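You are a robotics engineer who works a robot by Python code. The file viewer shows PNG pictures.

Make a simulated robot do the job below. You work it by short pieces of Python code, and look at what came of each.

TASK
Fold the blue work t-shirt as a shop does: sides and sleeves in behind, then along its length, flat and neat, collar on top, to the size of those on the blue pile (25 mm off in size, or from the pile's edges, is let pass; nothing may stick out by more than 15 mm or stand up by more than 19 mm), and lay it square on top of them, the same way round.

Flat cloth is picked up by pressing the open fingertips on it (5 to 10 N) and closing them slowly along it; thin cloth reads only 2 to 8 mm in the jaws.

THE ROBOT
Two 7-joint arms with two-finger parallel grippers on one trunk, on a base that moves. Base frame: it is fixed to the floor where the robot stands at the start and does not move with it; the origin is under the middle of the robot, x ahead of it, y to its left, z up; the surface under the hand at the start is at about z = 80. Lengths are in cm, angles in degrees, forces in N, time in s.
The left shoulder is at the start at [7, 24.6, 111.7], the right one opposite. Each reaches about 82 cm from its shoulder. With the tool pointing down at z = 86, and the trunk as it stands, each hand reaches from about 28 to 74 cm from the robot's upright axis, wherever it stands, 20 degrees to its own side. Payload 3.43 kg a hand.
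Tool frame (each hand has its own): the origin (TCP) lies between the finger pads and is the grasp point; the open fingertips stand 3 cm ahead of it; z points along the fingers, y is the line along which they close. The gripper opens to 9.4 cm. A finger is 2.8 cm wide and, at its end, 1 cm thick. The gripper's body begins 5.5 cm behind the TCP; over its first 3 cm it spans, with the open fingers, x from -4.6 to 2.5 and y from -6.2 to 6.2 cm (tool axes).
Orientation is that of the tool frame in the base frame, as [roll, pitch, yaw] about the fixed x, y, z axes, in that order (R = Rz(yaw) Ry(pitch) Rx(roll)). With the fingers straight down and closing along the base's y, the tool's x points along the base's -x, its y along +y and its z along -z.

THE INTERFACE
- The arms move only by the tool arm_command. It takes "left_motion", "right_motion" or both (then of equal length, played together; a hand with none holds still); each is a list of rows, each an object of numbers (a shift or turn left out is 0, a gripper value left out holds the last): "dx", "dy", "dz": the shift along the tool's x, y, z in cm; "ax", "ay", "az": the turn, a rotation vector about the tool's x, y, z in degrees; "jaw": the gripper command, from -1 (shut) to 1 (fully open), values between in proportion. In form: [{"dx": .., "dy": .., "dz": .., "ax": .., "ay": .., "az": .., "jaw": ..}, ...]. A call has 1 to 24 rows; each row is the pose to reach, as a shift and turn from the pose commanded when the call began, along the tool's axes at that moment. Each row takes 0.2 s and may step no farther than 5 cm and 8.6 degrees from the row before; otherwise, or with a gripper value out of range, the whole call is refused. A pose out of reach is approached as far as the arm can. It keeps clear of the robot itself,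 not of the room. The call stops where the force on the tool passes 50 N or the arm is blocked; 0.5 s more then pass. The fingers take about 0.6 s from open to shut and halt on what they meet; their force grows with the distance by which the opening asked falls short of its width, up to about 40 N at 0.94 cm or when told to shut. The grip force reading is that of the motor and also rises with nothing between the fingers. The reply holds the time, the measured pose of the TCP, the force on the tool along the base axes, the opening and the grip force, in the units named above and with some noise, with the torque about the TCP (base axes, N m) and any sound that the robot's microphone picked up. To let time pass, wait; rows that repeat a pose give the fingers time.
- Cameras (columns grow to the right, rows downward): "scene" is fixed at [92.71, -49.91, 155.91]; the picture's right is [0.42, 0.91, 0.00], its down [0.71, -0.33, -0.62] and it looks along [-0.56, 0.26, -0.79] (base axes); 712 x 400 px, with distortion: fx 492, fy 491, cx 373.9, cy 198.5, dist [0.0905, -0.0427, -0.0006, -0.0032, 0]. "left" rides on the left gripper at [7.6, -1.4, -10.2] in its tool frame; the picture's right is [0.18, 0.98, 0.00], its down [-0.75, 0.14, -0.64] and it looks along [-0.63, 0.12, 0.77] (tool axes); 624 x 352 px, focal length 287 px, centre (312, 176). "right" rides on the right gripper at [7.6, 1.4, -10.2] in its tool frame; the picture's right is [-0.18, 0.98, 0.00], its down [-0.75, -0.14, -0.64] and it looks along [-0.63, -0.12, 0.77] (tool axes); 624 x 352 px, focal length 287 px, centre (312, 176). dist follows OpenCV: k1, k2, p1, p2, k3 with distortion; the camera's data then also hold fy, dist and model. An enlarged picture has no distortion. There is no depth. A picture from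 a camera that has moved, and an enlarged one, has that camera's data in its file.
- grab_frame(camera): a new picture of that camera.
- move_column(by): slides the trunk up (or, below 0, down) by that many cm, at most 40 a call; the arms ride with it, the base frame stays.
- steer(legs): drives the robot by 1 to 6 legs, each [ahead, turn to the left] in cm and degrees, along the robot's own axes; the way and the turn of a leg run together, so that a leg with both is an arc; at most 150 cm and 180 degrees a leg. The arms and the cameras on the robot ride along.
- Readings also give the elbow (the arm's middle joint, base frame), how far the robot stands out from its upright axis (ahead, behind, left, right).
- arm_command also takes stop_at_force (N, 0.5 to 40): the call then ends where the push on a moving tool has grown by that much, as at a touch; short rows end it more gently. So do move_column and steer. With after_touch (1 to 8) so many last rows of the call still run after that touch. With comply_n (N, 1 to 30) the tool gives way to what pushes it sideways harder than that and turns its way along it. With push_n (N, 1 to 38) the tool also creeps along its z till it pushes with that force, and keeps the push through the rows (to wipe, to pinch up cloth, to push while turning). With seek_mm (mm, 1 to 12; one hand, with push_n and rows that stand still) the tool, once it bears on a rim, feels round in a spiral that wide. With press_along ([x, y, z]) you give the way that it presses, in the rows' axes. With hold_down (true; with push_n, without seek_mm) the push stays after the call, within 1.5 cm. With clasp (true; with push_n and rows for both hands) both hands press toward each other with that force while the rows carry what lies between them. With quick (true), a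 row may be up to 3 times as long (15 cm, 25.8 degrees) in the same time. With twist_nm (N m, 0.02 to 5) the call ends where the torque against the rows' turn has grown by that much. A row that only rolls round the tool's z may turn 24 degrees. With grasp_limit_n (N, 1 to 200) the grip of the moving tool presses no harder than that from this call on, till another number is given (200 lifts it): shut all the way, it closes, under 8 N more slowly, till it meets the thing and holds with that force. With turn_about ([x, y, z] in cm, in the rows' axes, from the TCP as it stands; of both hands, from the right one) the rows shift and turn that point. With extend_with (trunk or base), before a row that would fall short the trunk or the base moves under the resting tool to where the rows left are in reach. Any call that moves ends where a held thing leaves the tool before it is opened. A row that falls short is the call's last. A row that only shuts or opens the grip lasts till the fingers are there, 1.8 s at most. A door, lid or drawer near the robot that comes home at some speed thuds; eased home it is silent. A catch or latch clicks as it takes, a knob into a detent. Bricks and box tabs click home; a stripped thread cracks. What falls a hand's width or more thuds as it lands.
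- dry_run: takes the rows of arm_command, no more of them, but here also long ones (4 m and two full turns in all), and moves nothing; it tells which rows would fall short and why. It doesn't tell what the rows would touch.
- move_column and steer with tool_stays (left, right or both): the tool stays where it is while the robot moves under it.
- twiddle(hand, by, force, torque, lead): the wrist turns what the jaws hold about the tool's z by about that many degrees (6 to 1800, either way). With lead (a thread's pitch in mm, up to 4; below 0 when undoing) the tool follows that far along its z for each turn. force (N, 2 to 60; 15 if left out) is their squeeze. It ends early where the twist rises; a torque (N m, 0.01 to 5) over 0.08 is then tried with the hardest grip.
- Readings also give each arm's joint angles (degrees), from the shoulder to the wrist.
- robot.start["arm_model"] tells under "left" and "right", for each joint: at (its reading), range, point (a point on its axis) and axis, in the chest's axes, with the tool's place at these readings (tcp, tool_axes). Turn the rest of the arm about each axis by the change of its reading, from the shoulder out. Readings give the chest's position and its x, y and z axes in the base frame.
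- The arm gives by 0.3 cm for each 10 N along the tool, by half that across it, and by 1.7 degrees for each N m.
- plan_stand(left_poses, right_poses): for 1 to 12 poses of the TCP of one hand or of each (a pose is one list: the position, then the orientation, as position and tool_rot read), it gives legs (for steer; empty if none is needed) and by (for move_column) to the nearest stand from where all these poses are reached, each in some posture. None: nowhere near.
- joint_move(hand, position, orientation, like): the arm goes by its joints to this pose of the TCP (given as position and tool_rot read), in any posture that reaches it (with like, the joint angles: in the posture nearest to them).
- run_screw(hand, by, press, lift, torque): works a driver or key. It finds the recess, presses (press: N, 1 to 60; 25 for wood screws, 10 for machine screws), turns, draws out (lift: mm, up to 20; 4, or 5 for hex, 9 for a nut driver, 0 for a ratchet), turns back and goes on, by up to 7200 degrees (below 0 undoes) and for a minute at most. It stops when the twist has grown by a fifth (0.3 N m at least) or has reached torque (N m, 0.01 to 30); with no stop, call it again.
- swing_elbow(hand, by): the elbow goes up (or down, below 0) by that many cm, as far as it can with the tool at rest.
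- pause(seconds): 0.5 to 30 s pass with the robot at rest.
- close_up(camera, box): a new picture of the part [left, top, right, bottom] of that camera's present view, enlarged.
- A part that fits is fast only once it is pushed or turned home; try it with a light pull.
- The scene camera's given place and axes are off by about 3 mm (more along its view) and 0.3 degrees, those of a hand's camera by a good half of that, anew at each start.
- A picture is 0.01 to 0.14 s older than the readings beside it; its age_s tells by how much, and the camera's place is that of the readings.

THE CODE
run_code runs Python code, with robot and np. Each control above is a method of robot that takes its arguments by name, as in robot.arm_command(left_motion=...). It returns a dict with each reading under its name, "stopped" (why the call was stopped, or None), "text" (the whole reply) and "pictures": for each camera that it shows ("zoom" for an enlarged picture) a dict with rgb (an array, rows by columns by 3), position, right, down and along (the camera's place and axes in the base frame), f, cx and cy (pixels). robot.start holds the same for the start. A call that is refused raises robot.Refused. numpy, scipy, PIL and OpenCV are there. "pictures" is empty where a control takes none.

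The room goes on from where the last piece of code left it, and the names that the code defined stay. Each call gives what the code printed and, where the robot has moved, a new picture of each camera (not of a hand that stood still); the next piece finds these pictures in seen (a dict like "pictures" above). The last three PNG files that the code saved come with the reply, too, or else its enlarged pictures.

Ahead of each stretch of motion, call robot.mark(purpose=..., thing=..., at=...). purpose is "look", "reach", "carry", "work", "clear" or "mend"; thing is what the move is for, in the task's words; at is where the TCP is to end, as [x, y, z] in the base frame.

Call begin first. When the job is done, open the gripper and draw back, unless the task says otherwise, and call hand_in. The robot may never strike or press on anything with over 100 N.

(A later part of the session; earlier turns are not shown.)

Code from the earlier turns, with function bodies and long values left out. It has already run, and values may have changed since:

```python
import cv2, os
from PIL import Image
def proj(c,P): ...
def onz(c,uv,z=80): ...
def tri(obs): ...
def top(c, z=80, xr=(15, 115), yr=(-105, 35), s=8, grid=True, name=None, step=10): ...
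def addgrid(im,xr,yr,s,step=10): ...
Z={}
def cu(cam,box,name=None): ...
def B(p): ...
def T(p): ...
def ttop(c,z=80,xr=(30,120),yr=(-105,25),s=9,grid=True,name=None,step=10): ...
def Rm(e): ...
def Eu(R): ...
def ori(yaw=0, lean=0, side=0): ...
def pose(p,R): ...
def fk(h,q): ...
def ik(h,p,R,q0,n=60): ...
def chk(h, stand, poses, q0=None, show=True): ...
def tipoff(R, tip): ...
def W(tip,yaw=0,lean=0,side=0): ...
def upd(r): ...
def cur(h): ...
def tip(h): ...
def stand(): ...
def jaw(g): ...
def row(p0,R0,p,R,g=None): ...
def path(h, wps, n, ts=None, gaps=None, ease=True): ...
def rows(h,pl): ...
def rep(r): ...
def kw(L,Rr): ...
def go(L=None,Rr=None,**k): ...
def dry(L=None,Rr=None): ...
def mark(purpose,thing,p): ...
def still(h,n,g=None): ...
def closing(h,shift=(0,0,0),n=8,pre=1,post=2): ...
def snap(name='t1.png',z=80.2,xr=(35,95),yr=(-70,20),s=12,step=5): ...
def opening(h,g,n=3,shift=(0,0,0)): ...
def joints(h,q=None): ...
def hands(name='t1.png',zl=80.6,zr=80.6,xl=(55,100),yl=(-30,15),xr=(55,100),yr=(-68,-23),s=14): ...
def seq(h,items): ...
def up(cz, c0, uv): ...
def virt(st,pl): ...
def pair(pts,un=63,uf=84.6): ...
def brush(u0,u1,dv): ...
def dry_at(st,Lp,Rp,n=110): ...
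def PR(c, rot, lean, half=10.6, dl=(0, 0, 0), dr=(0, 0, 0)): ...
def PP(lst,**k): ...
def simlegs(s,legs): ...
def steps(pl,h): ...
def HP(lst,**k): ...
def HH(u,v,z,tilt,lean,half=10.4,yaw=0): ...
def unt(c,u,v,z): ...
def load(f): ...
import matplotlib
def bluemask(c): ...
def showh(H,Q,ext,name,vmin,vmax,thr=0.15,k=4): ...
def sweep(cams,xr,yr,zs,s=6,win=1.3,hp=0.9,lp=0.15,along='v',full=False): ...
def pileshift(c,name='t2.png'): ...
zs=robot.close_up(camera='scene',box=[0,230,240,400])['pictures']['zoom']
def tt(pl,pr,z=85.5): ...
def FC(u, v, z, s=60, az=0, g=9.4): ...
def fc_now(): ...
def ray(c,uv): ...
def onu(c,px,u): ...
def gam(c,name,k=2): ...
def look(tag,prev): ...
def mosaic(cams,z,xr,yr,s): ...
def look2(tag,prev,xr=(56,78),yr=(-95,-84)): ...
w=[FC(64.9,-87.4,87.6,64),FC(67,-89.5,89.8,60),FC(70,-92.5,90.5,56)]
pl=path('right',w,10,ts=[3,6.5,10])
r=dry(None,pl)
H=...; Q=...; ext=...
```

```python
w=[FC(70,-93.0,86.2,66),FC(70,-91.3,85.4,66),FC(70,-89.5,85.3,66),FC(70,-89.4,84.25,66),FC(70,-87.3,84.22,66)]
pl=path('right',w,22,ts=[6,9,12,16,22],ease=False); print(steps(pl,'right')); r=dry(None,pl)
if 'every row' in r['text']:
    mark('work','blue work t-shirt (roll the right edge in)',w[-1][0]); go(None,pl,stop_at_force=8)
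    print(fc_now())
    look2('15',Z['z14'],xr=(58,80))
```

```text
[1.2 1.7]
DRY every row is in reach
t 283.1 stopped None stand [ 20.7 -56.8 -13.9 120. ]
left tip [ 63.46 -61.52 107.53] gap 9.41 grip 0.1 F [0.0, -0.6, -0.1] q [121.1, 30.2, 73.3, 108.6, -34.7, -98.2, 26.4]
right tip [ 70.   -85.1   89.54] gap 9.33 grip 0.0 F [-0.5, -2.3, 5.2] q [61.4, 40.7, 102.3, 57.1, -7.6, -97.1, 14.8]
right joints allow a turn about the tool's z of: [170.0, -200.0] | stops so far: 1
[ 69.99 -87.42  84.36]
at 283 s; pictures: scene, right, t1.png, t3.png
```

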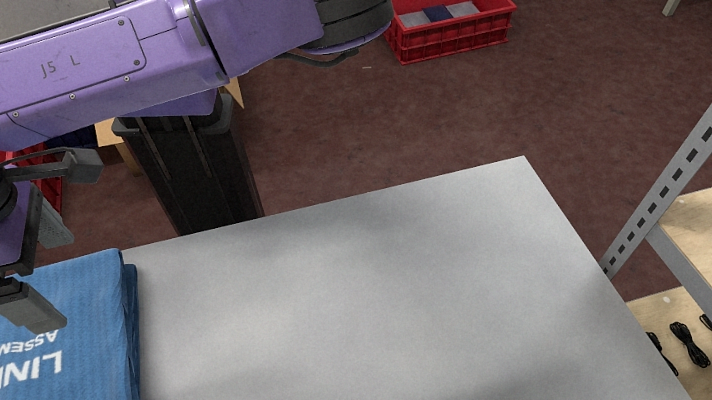

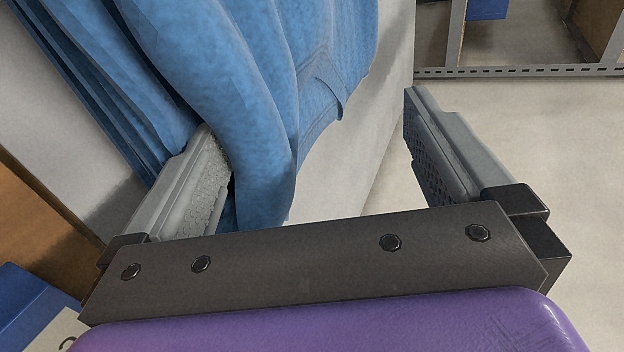

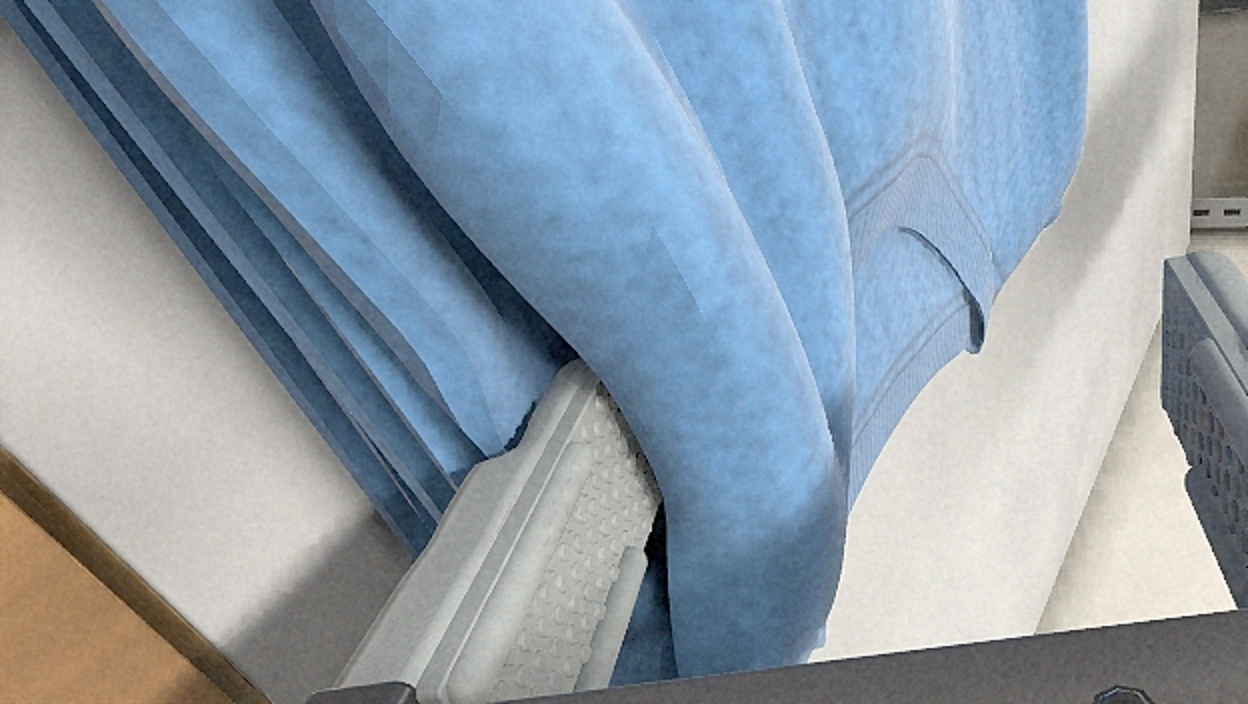

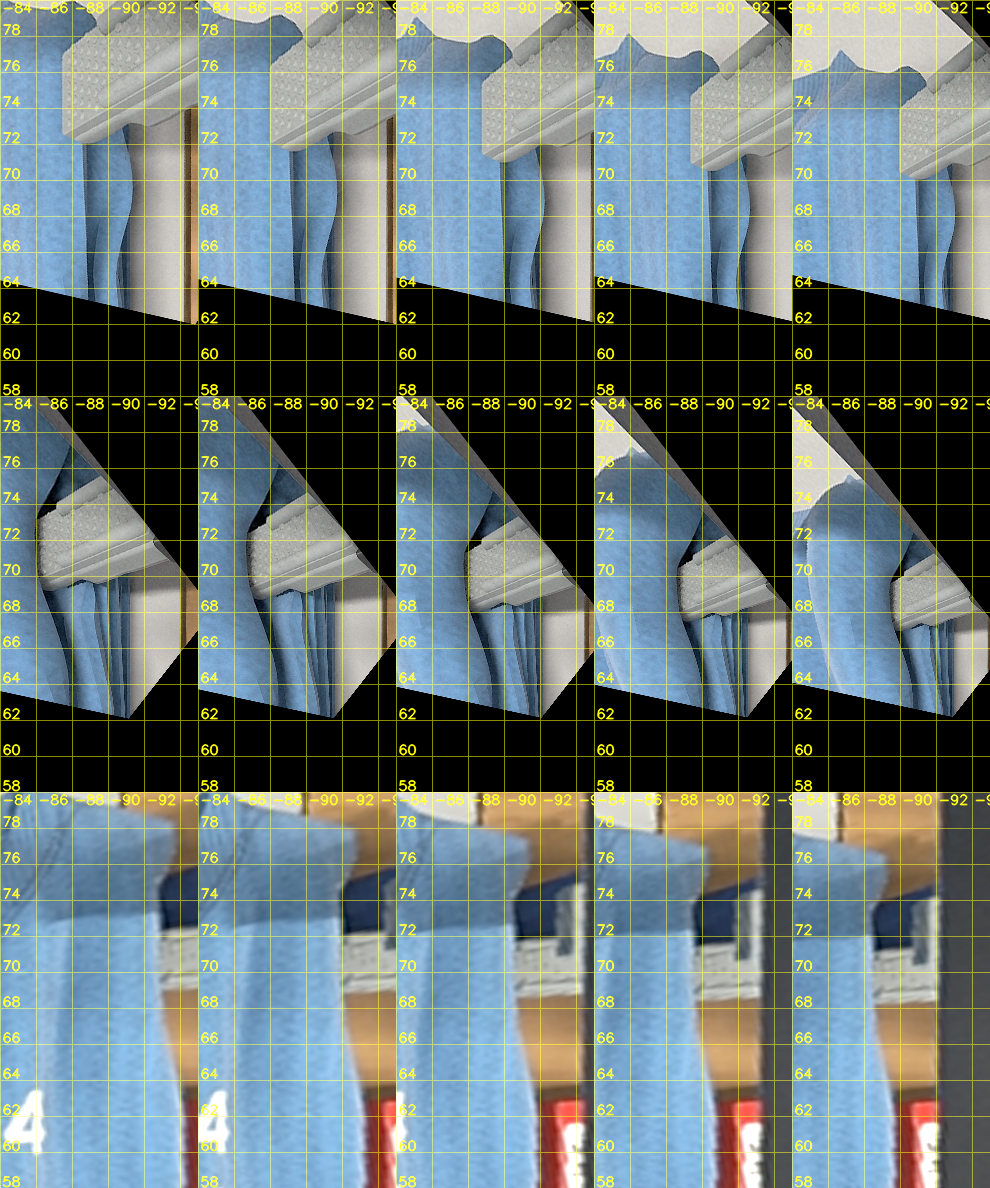

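```python
w=[FC(70,-87.7,85.1,66),FC(70,-90.6,85.9,66),FC(69.5,-94.0,87.6,64)]
pl=path('right',w,10,ts=[2.5,6,10]); print(steps(pl,'right')); r=dry(None,pl)
if 'every row' in r['text']:
    mark('clear','blue work t-shirt',w[-1][0]); go(None,pl)
    print(fc_now())
    look2('16',Z['z14'],xr=(58,80))
    H,Q,ext=sweep([Z['l16'],Z['z16']],(56,82),(-96,-68),np.arange(84,90,0.1),win=1.0,along='u'); showh(H,Q,ext,'t2.png',84,89,0.1)
```

```text
[1.2 0.6]
DRY every row is in reach
t 285.7 stopped None stand [ 20.7 -56.8 -13.9 120. ]
left tip [ 63.48 -61.51 107.52] gap 9.41 grip 0.0 F [0.0, -0.4, -0.2] q [121.1, 30.2, 73.3, 108.6, -34.7, -98.1, 26.4]
right tip [ 69.47 -91.33  92.62] gap 9.36 grip 0.1 F [-0.7, 1.0, 2.0] q [64.9, 43.8, 103.4, 52.2, -3.0, -108.5, 19.4]
right joints allow a turn about the tool's z of: [170.0, -210.0] | stops so far: 1
[ 69.45 -93.77  87.49]
at 286 s; pictures: scene, right, t1.png, t3.png, t2.png
```

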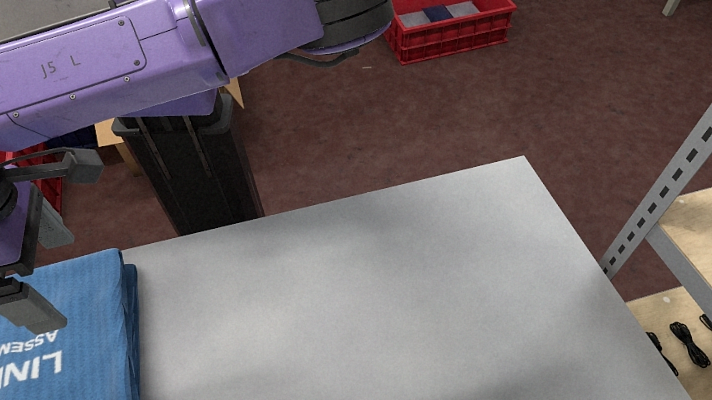

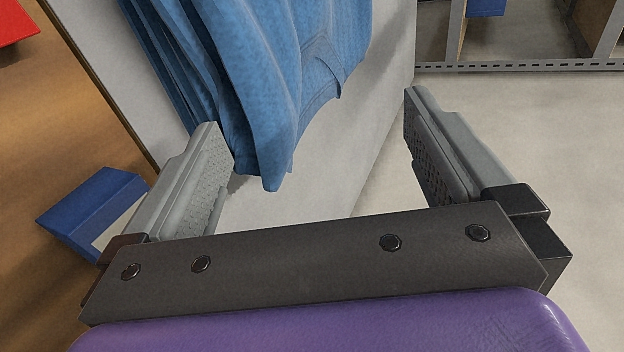

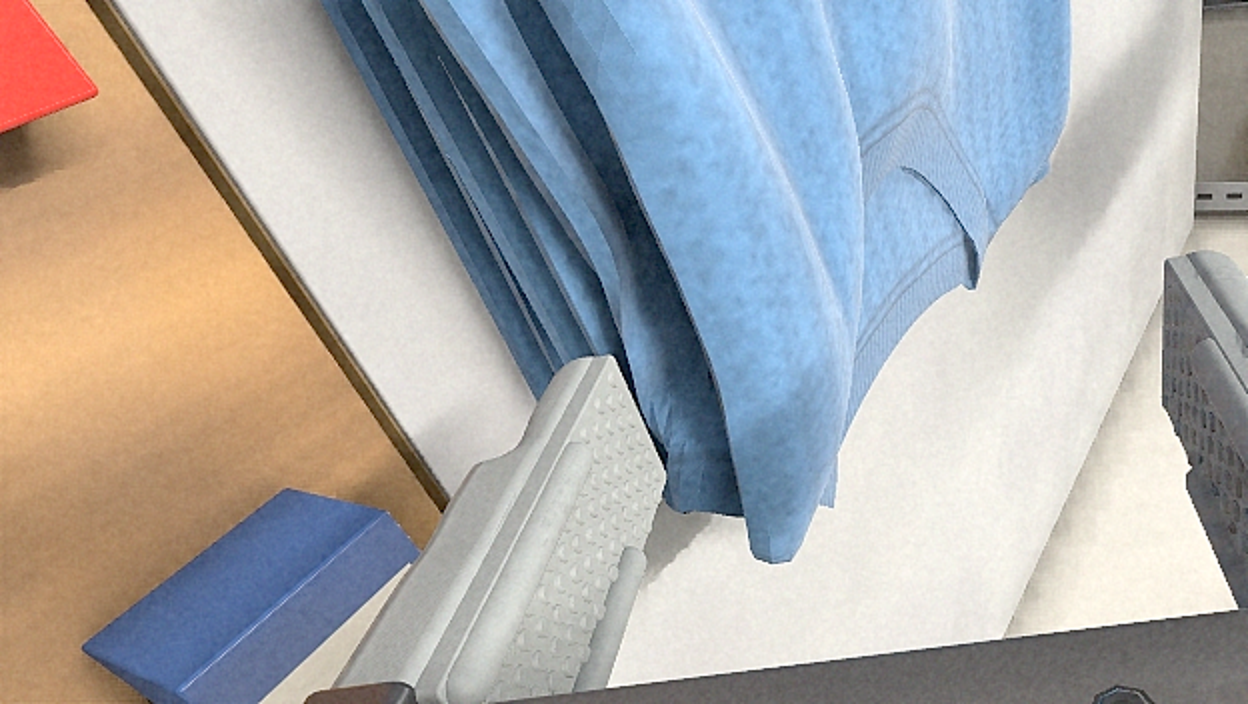

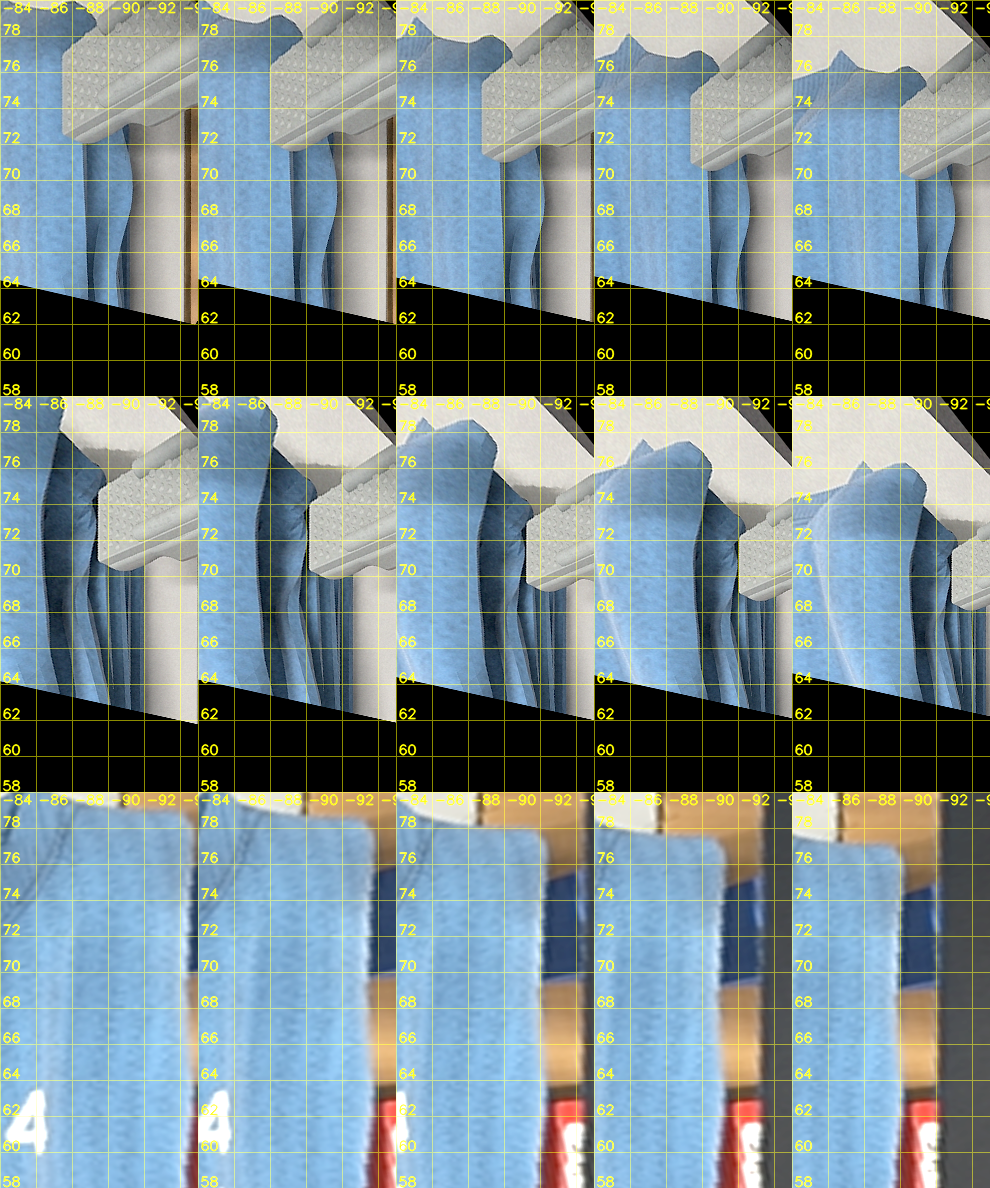

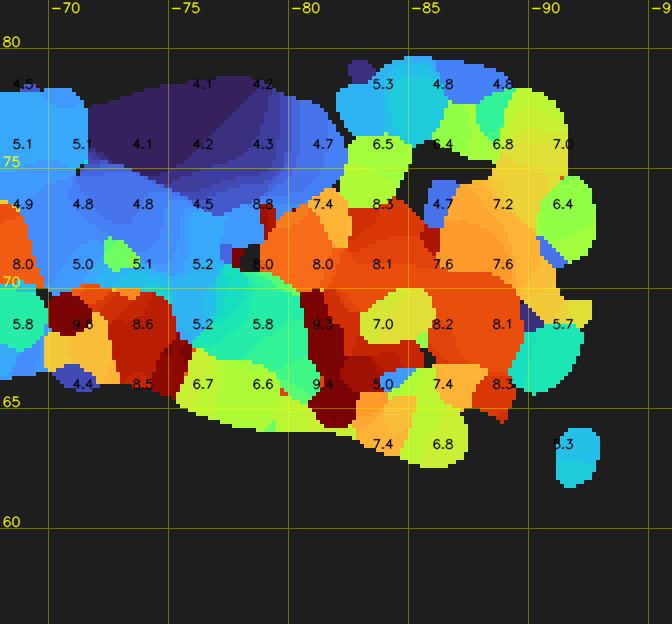

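```python
w=[FC(69.5,-92.0,89.2,64),FC(69.5,-87.2,89.3,62),FC(69.5,-86.8,88.0,62),FC(69.5,-86.9,85.45,62)]
pl=path('right',w,18,ts=[3,8,10.5,18],ease=False); print(steps(pl,'right')); r=dry(None,pl)
if 'every row' in r['text']:
    mark('work','blue work t-shirt (pat flat)',w[-1][0]); go(None,pl,stop_at_force=8)
    print(fc_now())
    look2('17',Z['z16'],xr=(58,80))
```

```text
[1.2 0.4]
DRY every row is in reach
t 291.4 stopped None stand [ 20.7 -56.7 -13.9 120. ]
left tip [ 63.44 -61.5  107.54] gap 9.41 grip 0.0 F [0.1, -0.4, -0.4] q [121.1, 30.2, 73.3, 108.6, -34.7, -98.1, 26.4]
right tip [ 69.52 -84.36  90.54] gap 9.33 grip 0.2 F [-0.8, -1.1, 6.8] q [61.8, 44.0, 103.7, 65.2, -14.5, -92.3, 18.2]
right joints allow a turn about the tool's z of: [180.0, -210.0] | stops so far: 1
[ 69.53 -87.05  85.55]
at 292 s; pictures: scene, right, t1.png, t3.png
```

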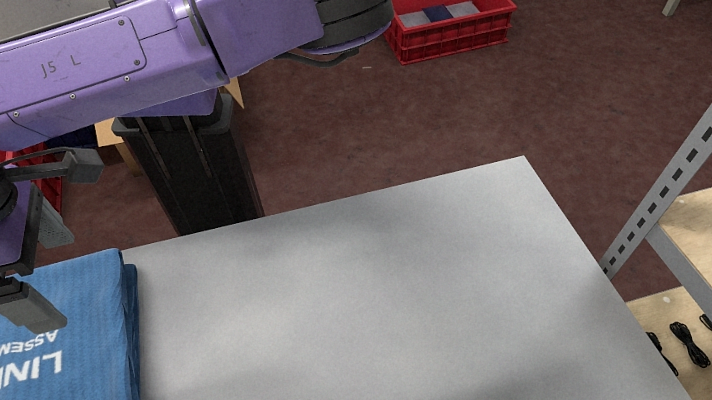

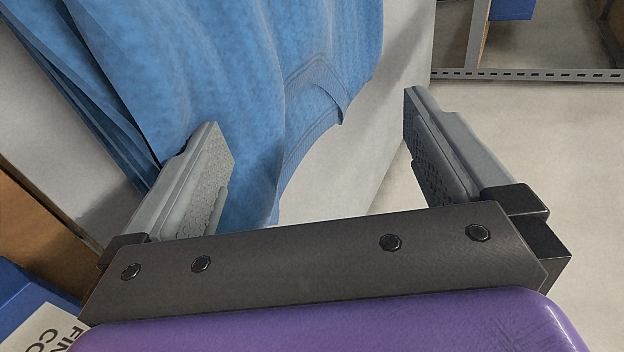

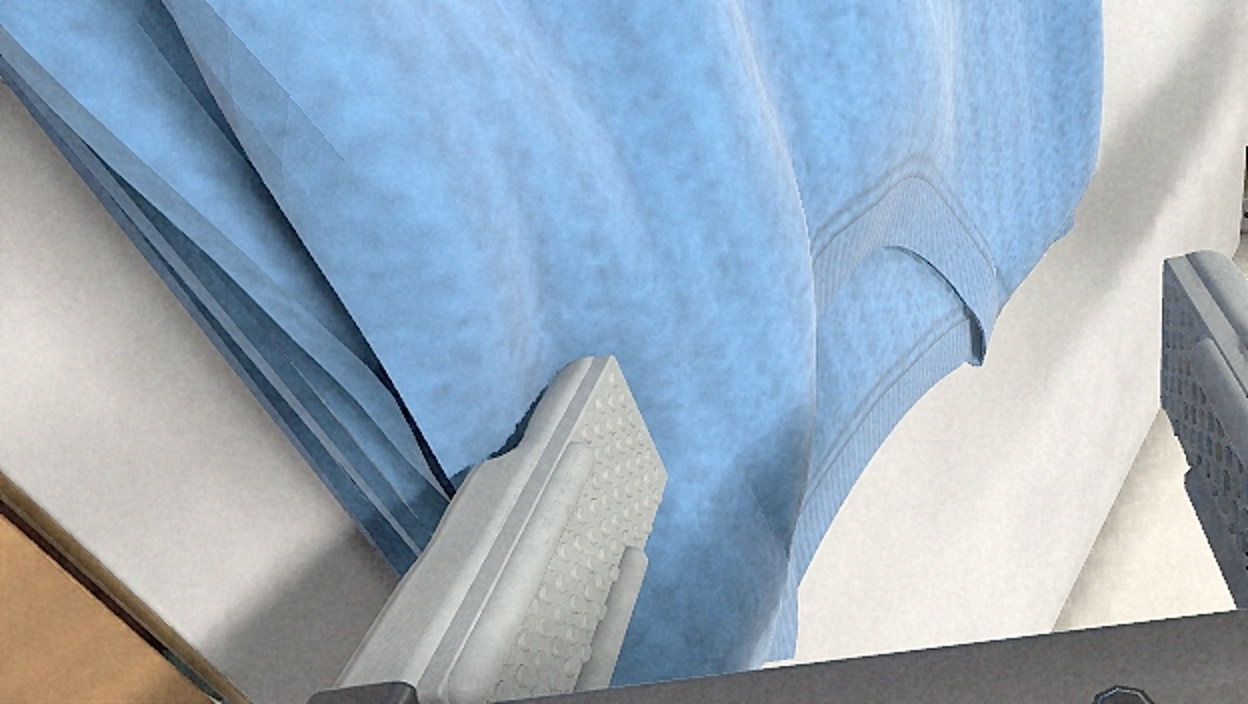

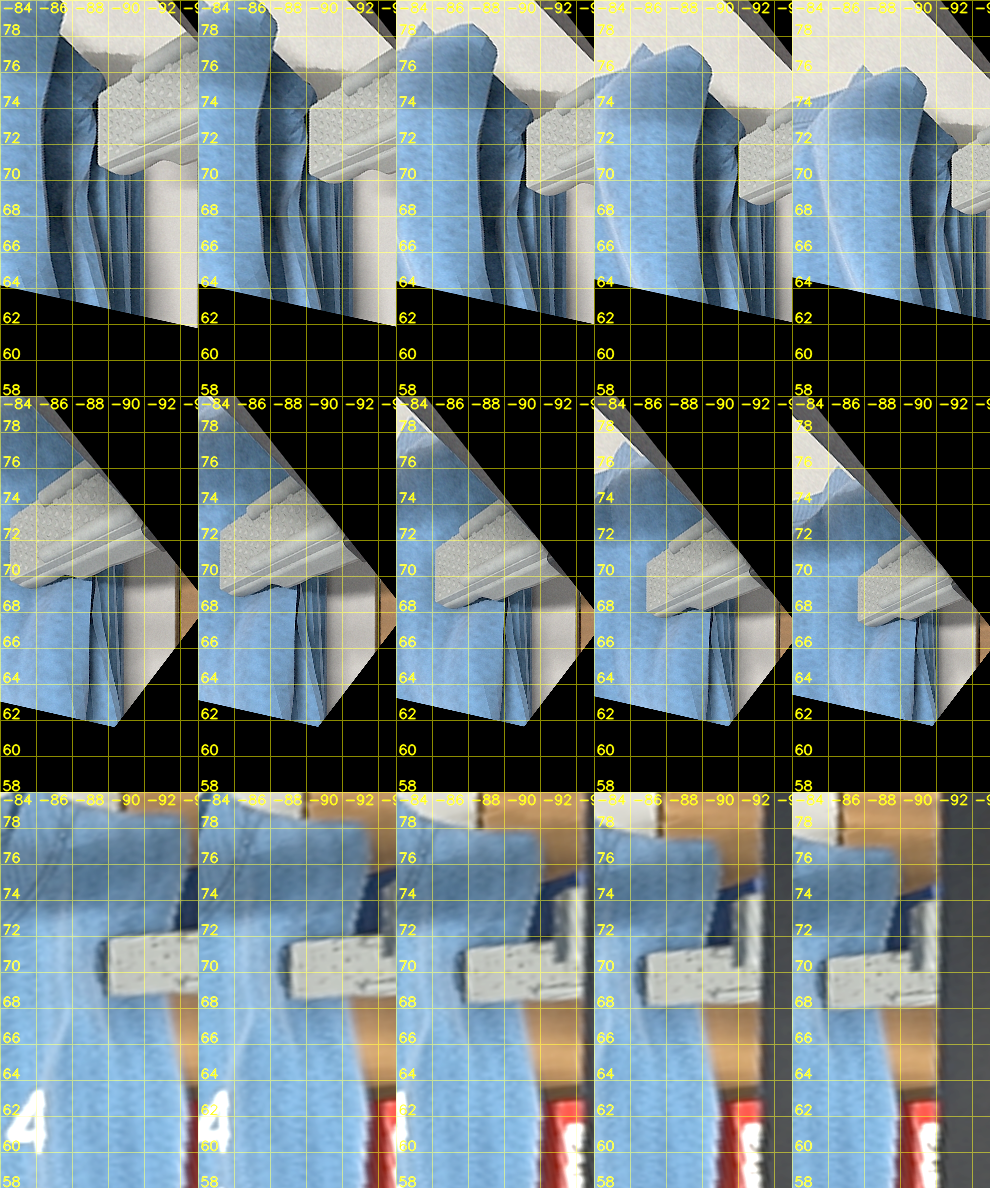

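```python
w=[FC(69.4,-87.2,88.2,62),W([67.5,-88,98],20,0,42),W([65,-90.5,105],62,0,14),W([63.5,-91.5,107.5],90,0,0)]
pr=path('right',w,20); print(steps(pr,'right')); r=dry(None,pr)
def measure(tag):
    cl_,cr_=hands(zl=85.5,zr=85.5,xl=(38,86),yl=(-100,-55),xr=(38,86),yr=(-100,-55),s=14)
    zl_=[cu('left',b) for b in ([120,0,300,120],[260,20,440,140],[170,100,400,230])]
    zr_=[cu('right',b) for b in ([180,10,360,130],[320,0,500,120],[200,100,430,230])]
    Z['L'+tag]=[cl_]+zl_; Z['R'+tag]=[cr_]+zr_
    H,Q,ext=sweep([cl_,cr_],(42,82),(-96,-58),np.arange(83,89.5,0.1),win=1.2,along='u'); showh(H,Q,ext,'t2.png',84,88.5,0.12)
    xr=(40,82)
    a=addgrid(mosaic([cl_]+zl_,84.2,xr,(-70,-58),24),xr,(-70,-58),24,2); b=addgrid(mosaic([cr_]+zr_,84.2,xr,(-95,-80),24),xr,(-95,-80),24,2)
    b2=addgrid(mosaic([cr_]+zr_,86.8,xr,(-95,-80),24),xr,(-95,-80),24,2)
    im=np.hstack([a,b,b2]).astype(np.float32)/255
    Image.fromarray((np.clip((im*1.2)**0.8,0,1)*255).astype(np.uint8)).save('t3.png')
if 'every row' in r['text']:
    mark('clear','blue work t-shirt',w[-1][0]); go(None,pr); measure('18')
```

```text
[2.3 6.8]
DRY every row is in reach
t 296.5 stopped None stand [ 20.7 -56.8 -13.9 120. ]
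left tip [ 63.49 -61.49 107.52] gap 9.41 grip 0.0 F [0.0, -0.5, -0.2] q [121.1, 30.2, 73.3, 108.6, -34.7, -98.1, 26.4]
right tip [ 63.51 -91.45 107.4 ] gap 9.36 grip 0.1 F [0.7, -0.2, -0.4] q [90.9, 53.4, 104.0, 102.2, -38.3, -131.2, -6.8]
right joints allow a turn about the tool's z of: [270.0, -190.0] | stops so far: 1
at 296 s; pictures: scene, right, t1.png, t2.png, t3.png
```

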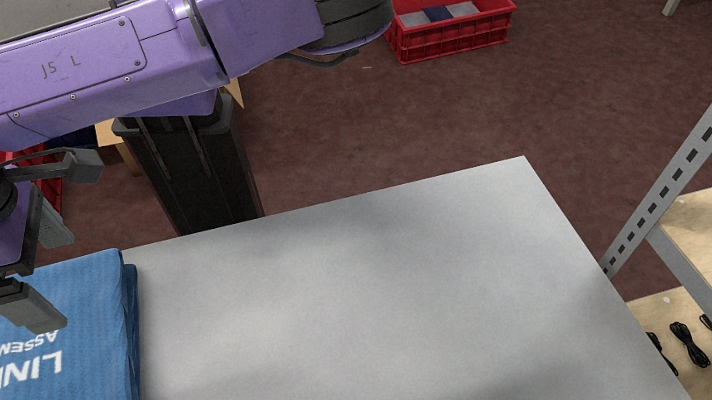

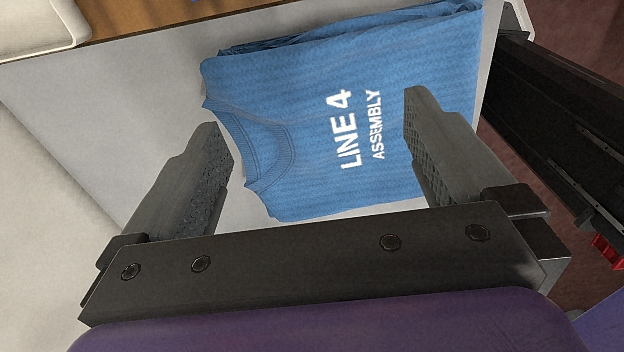

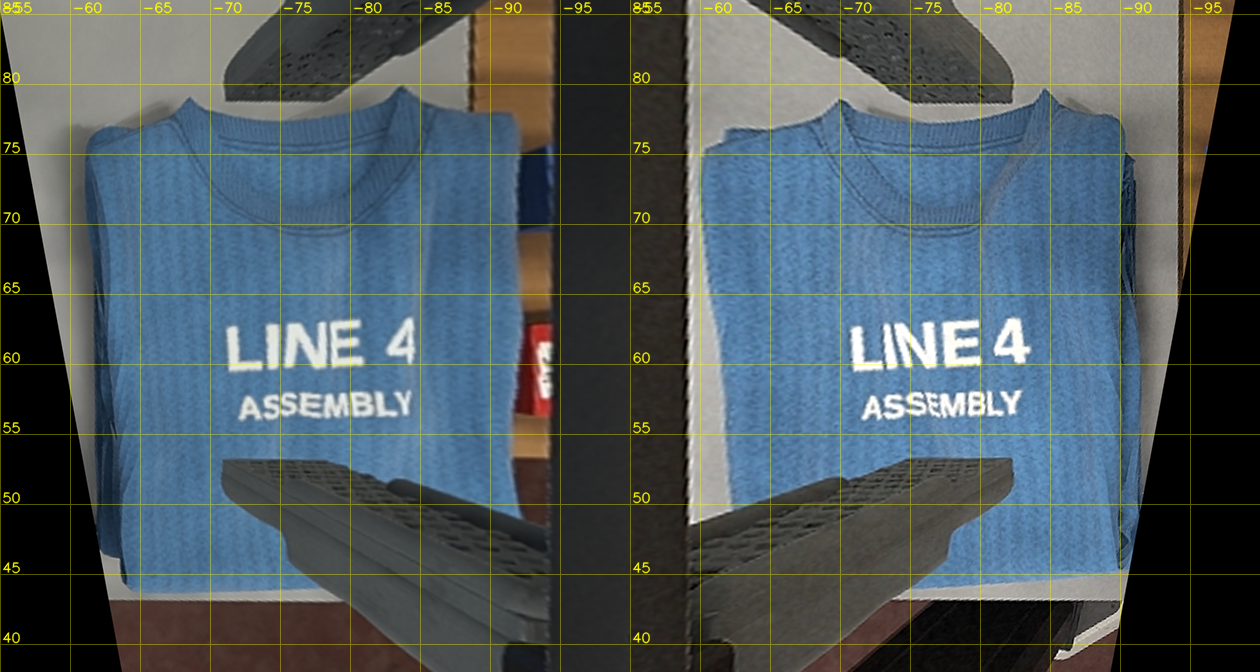

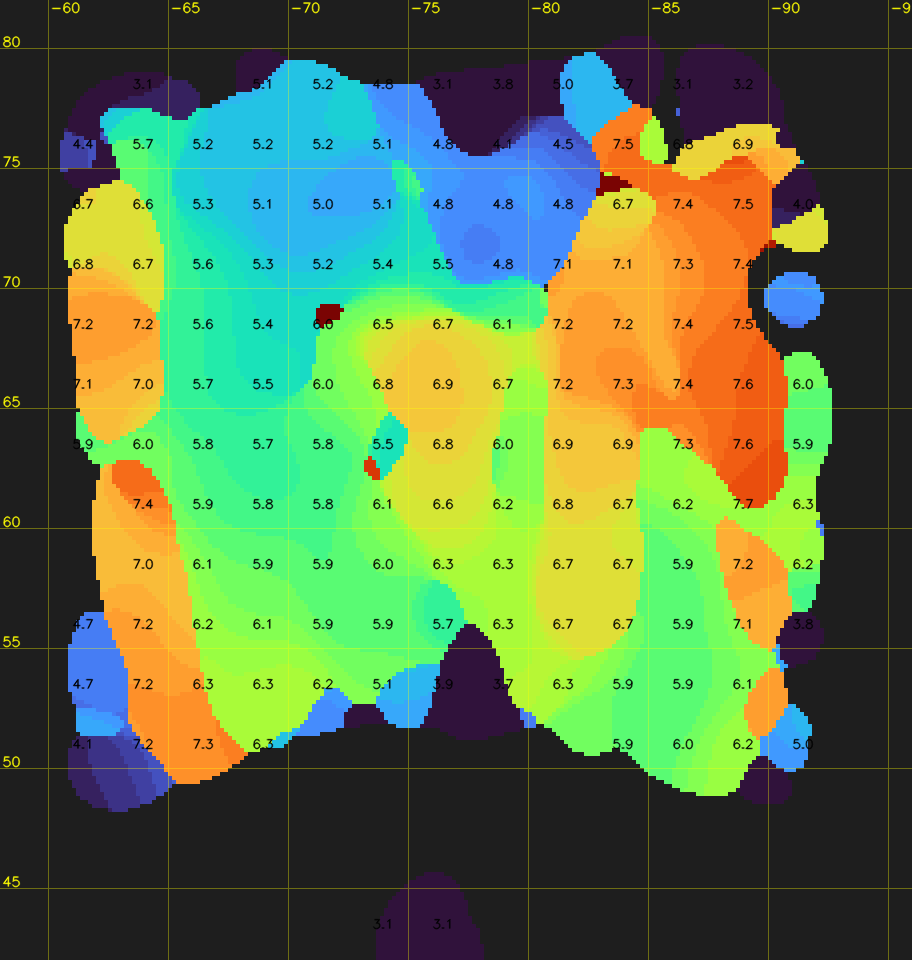

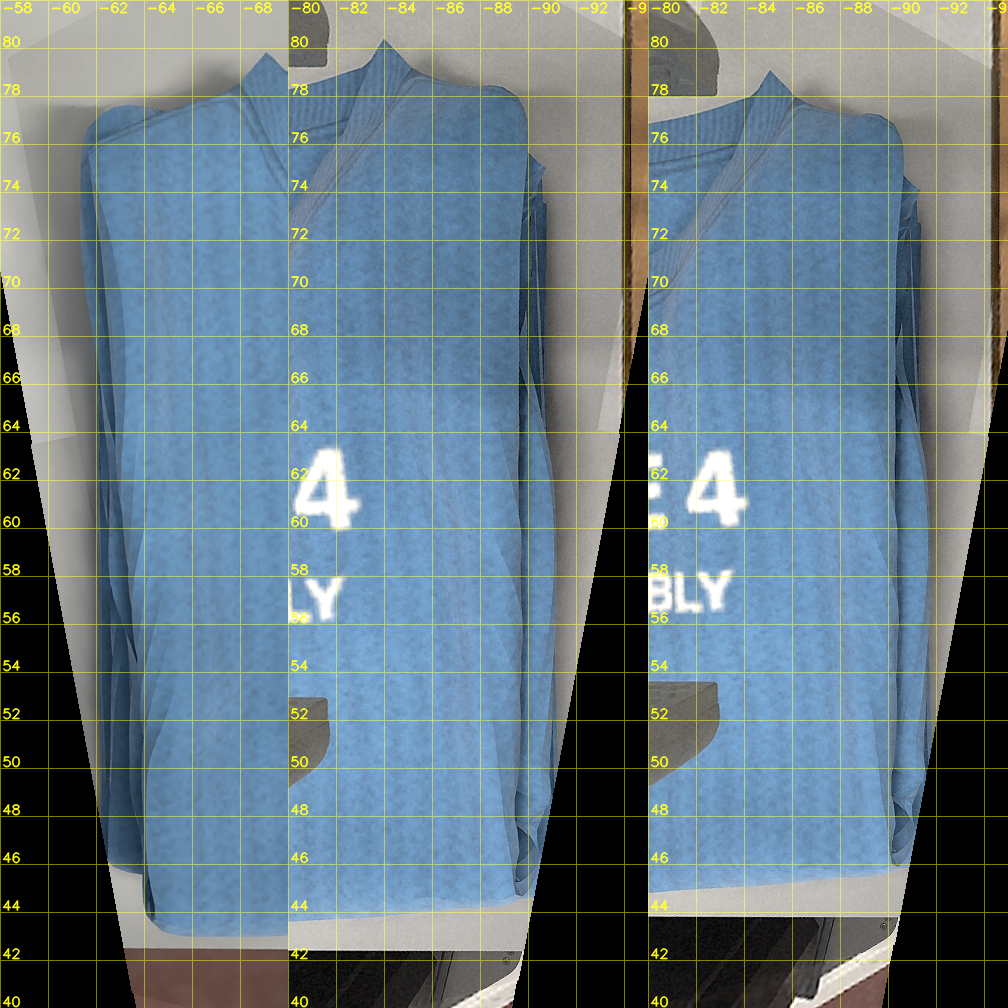

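```python
zlA=cu('left',[255,140,395,225]); zrA=cu('right',[190,25,330,110])
print(T(zlA['position']),T(zrA['position']))
H,Q,ext=sweep([zlA,zrA],(58,80),(-93,-76),np.arange(84,89.5,0.05),s=10,win=0.9,hp=0.7,lp=0.1,along='u'); showh(H,Q,ext,'t1.png',84,88.5,0.1)
# score curves at some spots
def curve(cams,u,v,zs,du=2.0,dv=0.9,s=14):
    out=[]
    xs=np.arange(u-du-2,u+du+2,1/s); ys=np.arange(v-dv,v+dv,1/s); X,Y=np.meshgrid(xs,ys,indexing='ij')
    G=[np.log(c['rgb'].astype(np.float32)[...,1:].mean(-1)+5) for c in cams]
    for z in zs:
        F=[]
        for c,g in zip(cams,G):
            uv=proj(c,B(np.stack([X,Y,np.full_like(X,z)],-1))).astype(np.float32); a=cv2.remap(g,uv[...,0],uv[...,1],cv2.INTER_LINEAR)
            f=cv2.GaussianBlur(a,(0,0),0.1*s)-cv2.GaussianBlur(a,(0,0),sigmaX=0.1*s,sigmaY=0.7*s); f=f[2*s:-2*s]; f=f-f.mean(); F.append(f/np.sqrt((f*f).mean()))
        out.append((F[0]*F[1]).mean())
    return np.array(out)
import matplotlib; matplotlib.use('Agg'); import matplotlib.pyplot as plt
zs=np.arange(84.5,89,0.05); fig,ax=plt.subplots(4,5,figsize=(14,9),sharex=True,sharey=True)
for i,u in enumerate((73.5,70,66.5,63)):
    for j,v in enumerate((-82,-83.8,-85.6,-87.4,-89)):
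        ax[i,j].plot(zs,curve([zlA,zrA],u,v,zs)); ax[i,j].set_title(f'{u},{v}'); ax[i,j].grid()
plt.tight_layout(); plt.savefig('t2.png',dpi=85)
```

```text
[ 62.07 -53.8  120.72] [ 62.08 -99.13 120.55]
Traceback (most recent call last):
  File "code129", line 16, in <module>
    import matplotlib; matplotlib.use('Agg'); import matplotlib.pyplot as plt
    ^^^^^^^^^^^^^^^^^
ModuleNotFoundError: No module named 'matplotlib'
at 296 s; pictures: t1.png
```

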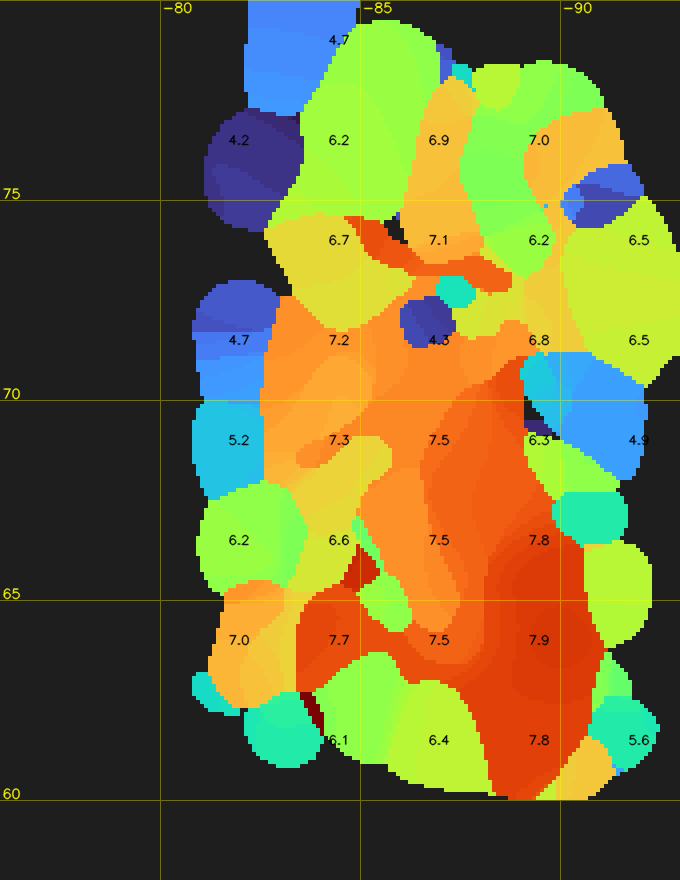

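```python
zs=np.arange(84.5,89,0.05)
def plotc(cams,us,vs,name,**k):
    im=np.full((len(us)*170,len(vs)*230,3),255,np.uint8)
    for i,u in enumerate(us):
        for j,v in enumerate(vs):
            c=curve(cams,u,v,zs,**k); x=(j*230+10+(zs-84.5)/4.5*210); y=i*170+130-c*150
            for zz in range(85,89):
                xx=int(j*230+10+(zz-84.5)/4.5*210); cv2.line(im,(xx,i*170+20),(xx,i*170+160),(200,200,200),1); cv2.putText(im,str(zz),(xx-8,i*170+168),0,0.35,(0,0,0),1)
            cv2.line(im,(j*230+10,i*170+130),(j*230+220,i*170+130),(200,200,200),1)
            cv2.polylines(im,[np.stack([x,y],1).astype(np.int32)],False,(200,0,0),1,cv2.LINE_AA)
            cv2.putText(im,f'{u},{v}: {zs[c.argmax()]:.1f} ({c.max():.2f})',(j*230+10,i*170+14),0,0.42,(0,0,0),1)
    Image.fromarray(im).save(name)
plotc([zlA,zrA],(73.5,70,66.5,63),(-82,-83.8,-85.6,-87.4,-89),'t2.png')
ims=[]
xr=(58,80);yr=(-93,-80)
for z in (86.3,86.9,87.5):
    ims.append(np.vstack([ttop(c,z=z,xr=xr,yr=yr,s=26,step=2) for c in (zlA,zrA)]))
im=np.hstack(ims).astype(np.float32)/255
Image.fromarray((np.clip((im-0.15)*2.0,0,1)*255).astype(np.uint8)).save('t1.png')
```

```text
code129:13: RuntimeWarning: invalid value encountered in divide
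  f=cv2.GaussianBlur(a,(0,0),0.1*s)-cv2.GaussianBlur(a,(0,0),sigmaX=0.1*s,sigmaY=0.7*s); f=f[2*s:-2*s]; f=f-f.mean(); F.append(f/np.sqrt((f*f).mean()))
code130:10: RuntimeWarning: invalid value encountered in cast
  cv2.polylines(im,[np.stack([x,y],1).astype(np.int32)],False,(200,0,0),1,cv2.LINE_AA)
at 296 s; pictures: t2.png, t1.png
```

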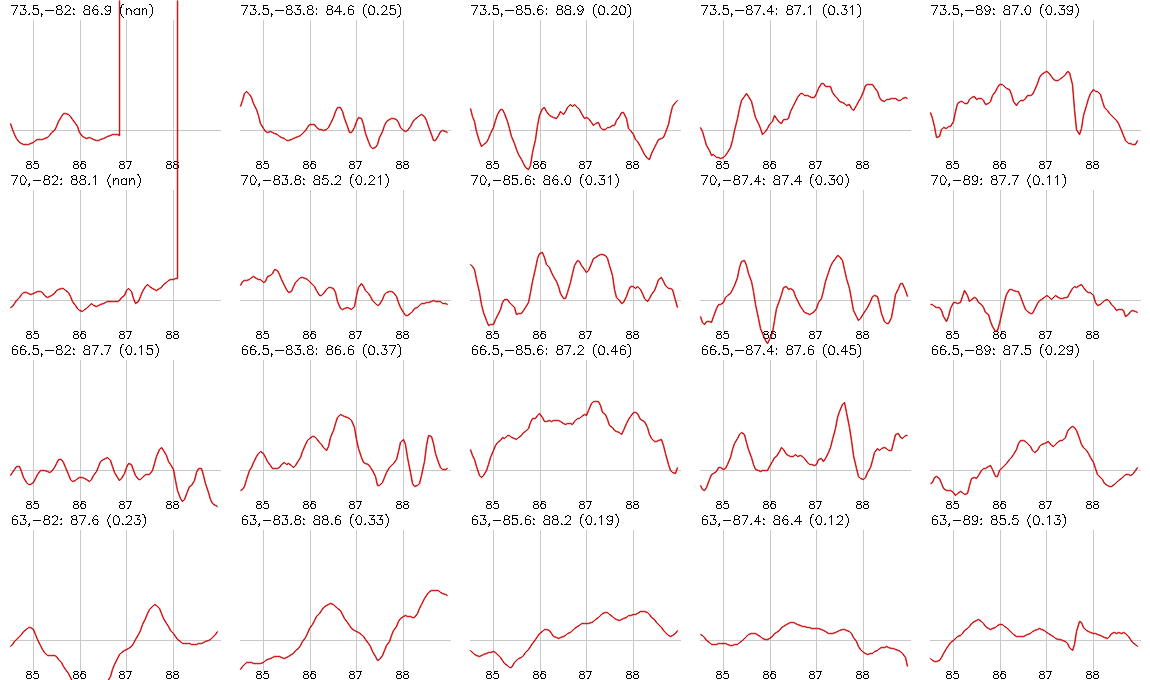

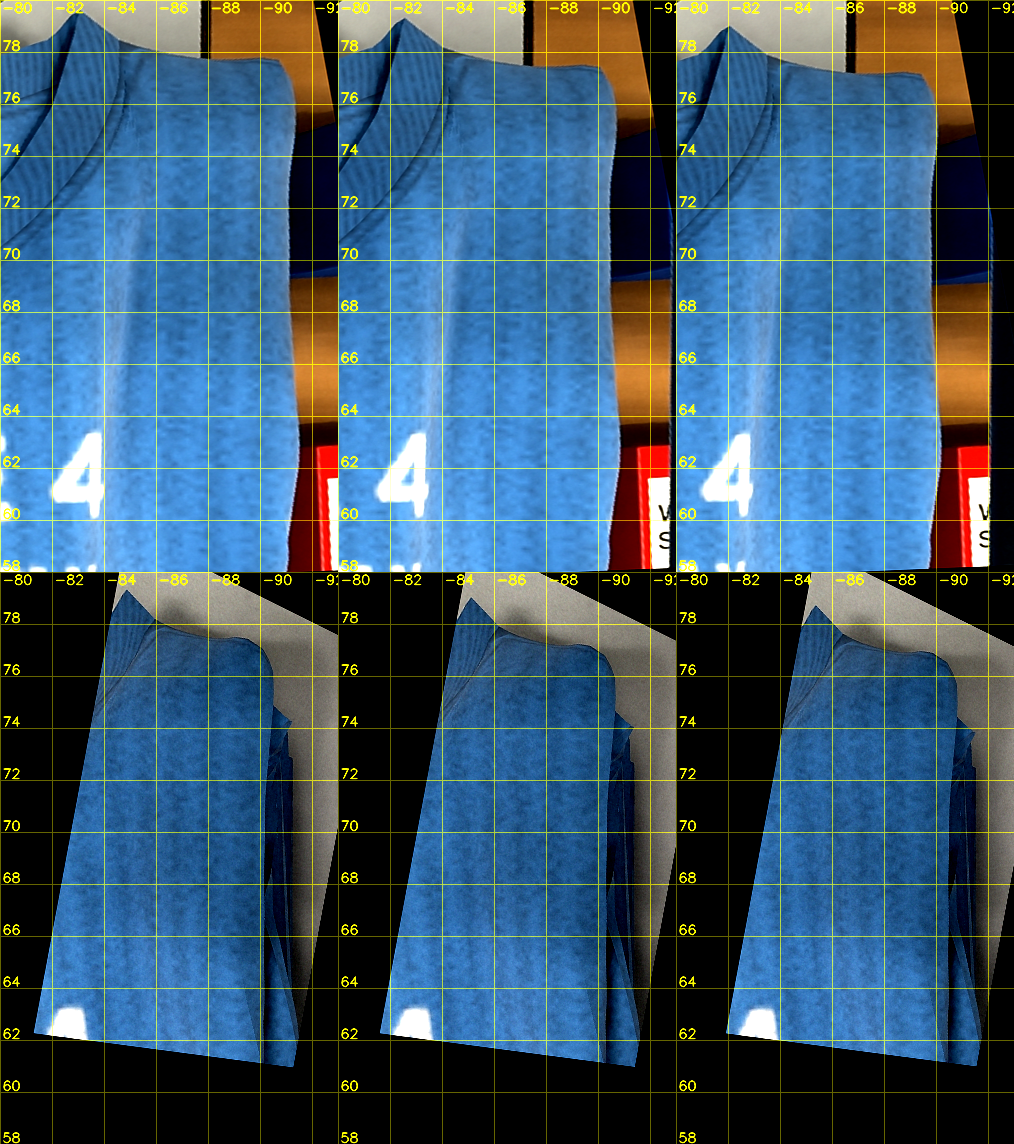

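```python
w=[W([64.8,-88,95],90),W([65.2,-87.0,88.3],90)]
pr=path('right',w,10,gaps=[4.5,3.4]); print(steps(pr,'right')); r=dry(None,pr)
if 'every row' in r['text']:
    mark('reach','blue work t-shirt (pat flat)',w[-1][0]); go(None,pr)
    w=[W([65.2,-87.0,85.1],90)]
    pr=path('right',w,9,ease=False)
    mark('work','blue work t-shirt (pat flat)',w[-1][0]); go(None,pr,stop_at_force=12)
    Z['p1']=cu('right',[130,0,480,200]); gam(Z['p1'],'t1.png')
    Z['p2']=cu('left',[220,130,420,230]); gam(Z['p2'],'t2.png')
```

```text
[2.3 0. ]
DRY every row is in reach
t 299.2 stopped None stand [ 20.7 -56.8 -13.9 119.9]
left tip [ 63.49 -61.49 107.52] gap 9.41 grip 0.1 F [0.2, -0.6, -0.5] q [121.2, 30.2, 73.4, 108.5, -34.6, -98.2, 26.4]
right tip [ 65.17 -87.07  88.25] gap 3.3 grip 0.0 F [0.6, -0.5, 0.0] q [66.6, 45.7, 103.4, 99.7, -71.9, -108.5, -16.9]
right joints allow a turn about the tool's z of: [190.0, -160.0] | stops so far: 1
t 301.5 stopped None stand [ 20.6 -56.7 -13.9 120. ]
left tip [ 63.4  -61.48 107.54] gap 9.41 grip 0.1 F [0.1, -0.5, -0.5] q [121.1, 30.2, 73.3, 108.6, -34.7, -98.1, 26.4]
right tip [ 65.21 -86.95  85.41] gap 3.3 grip 0.0 F [0.4, -1.0, 6.5] q [62.7, 44.7, 103.8, 97.8, -76.8, -104.7, -19.7]
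right joints allow a turn about the tool's z of: [190.0, -150.0] | stops so far: 1
at 302 s; pictures: scene, right, t1.png, t2.png
```

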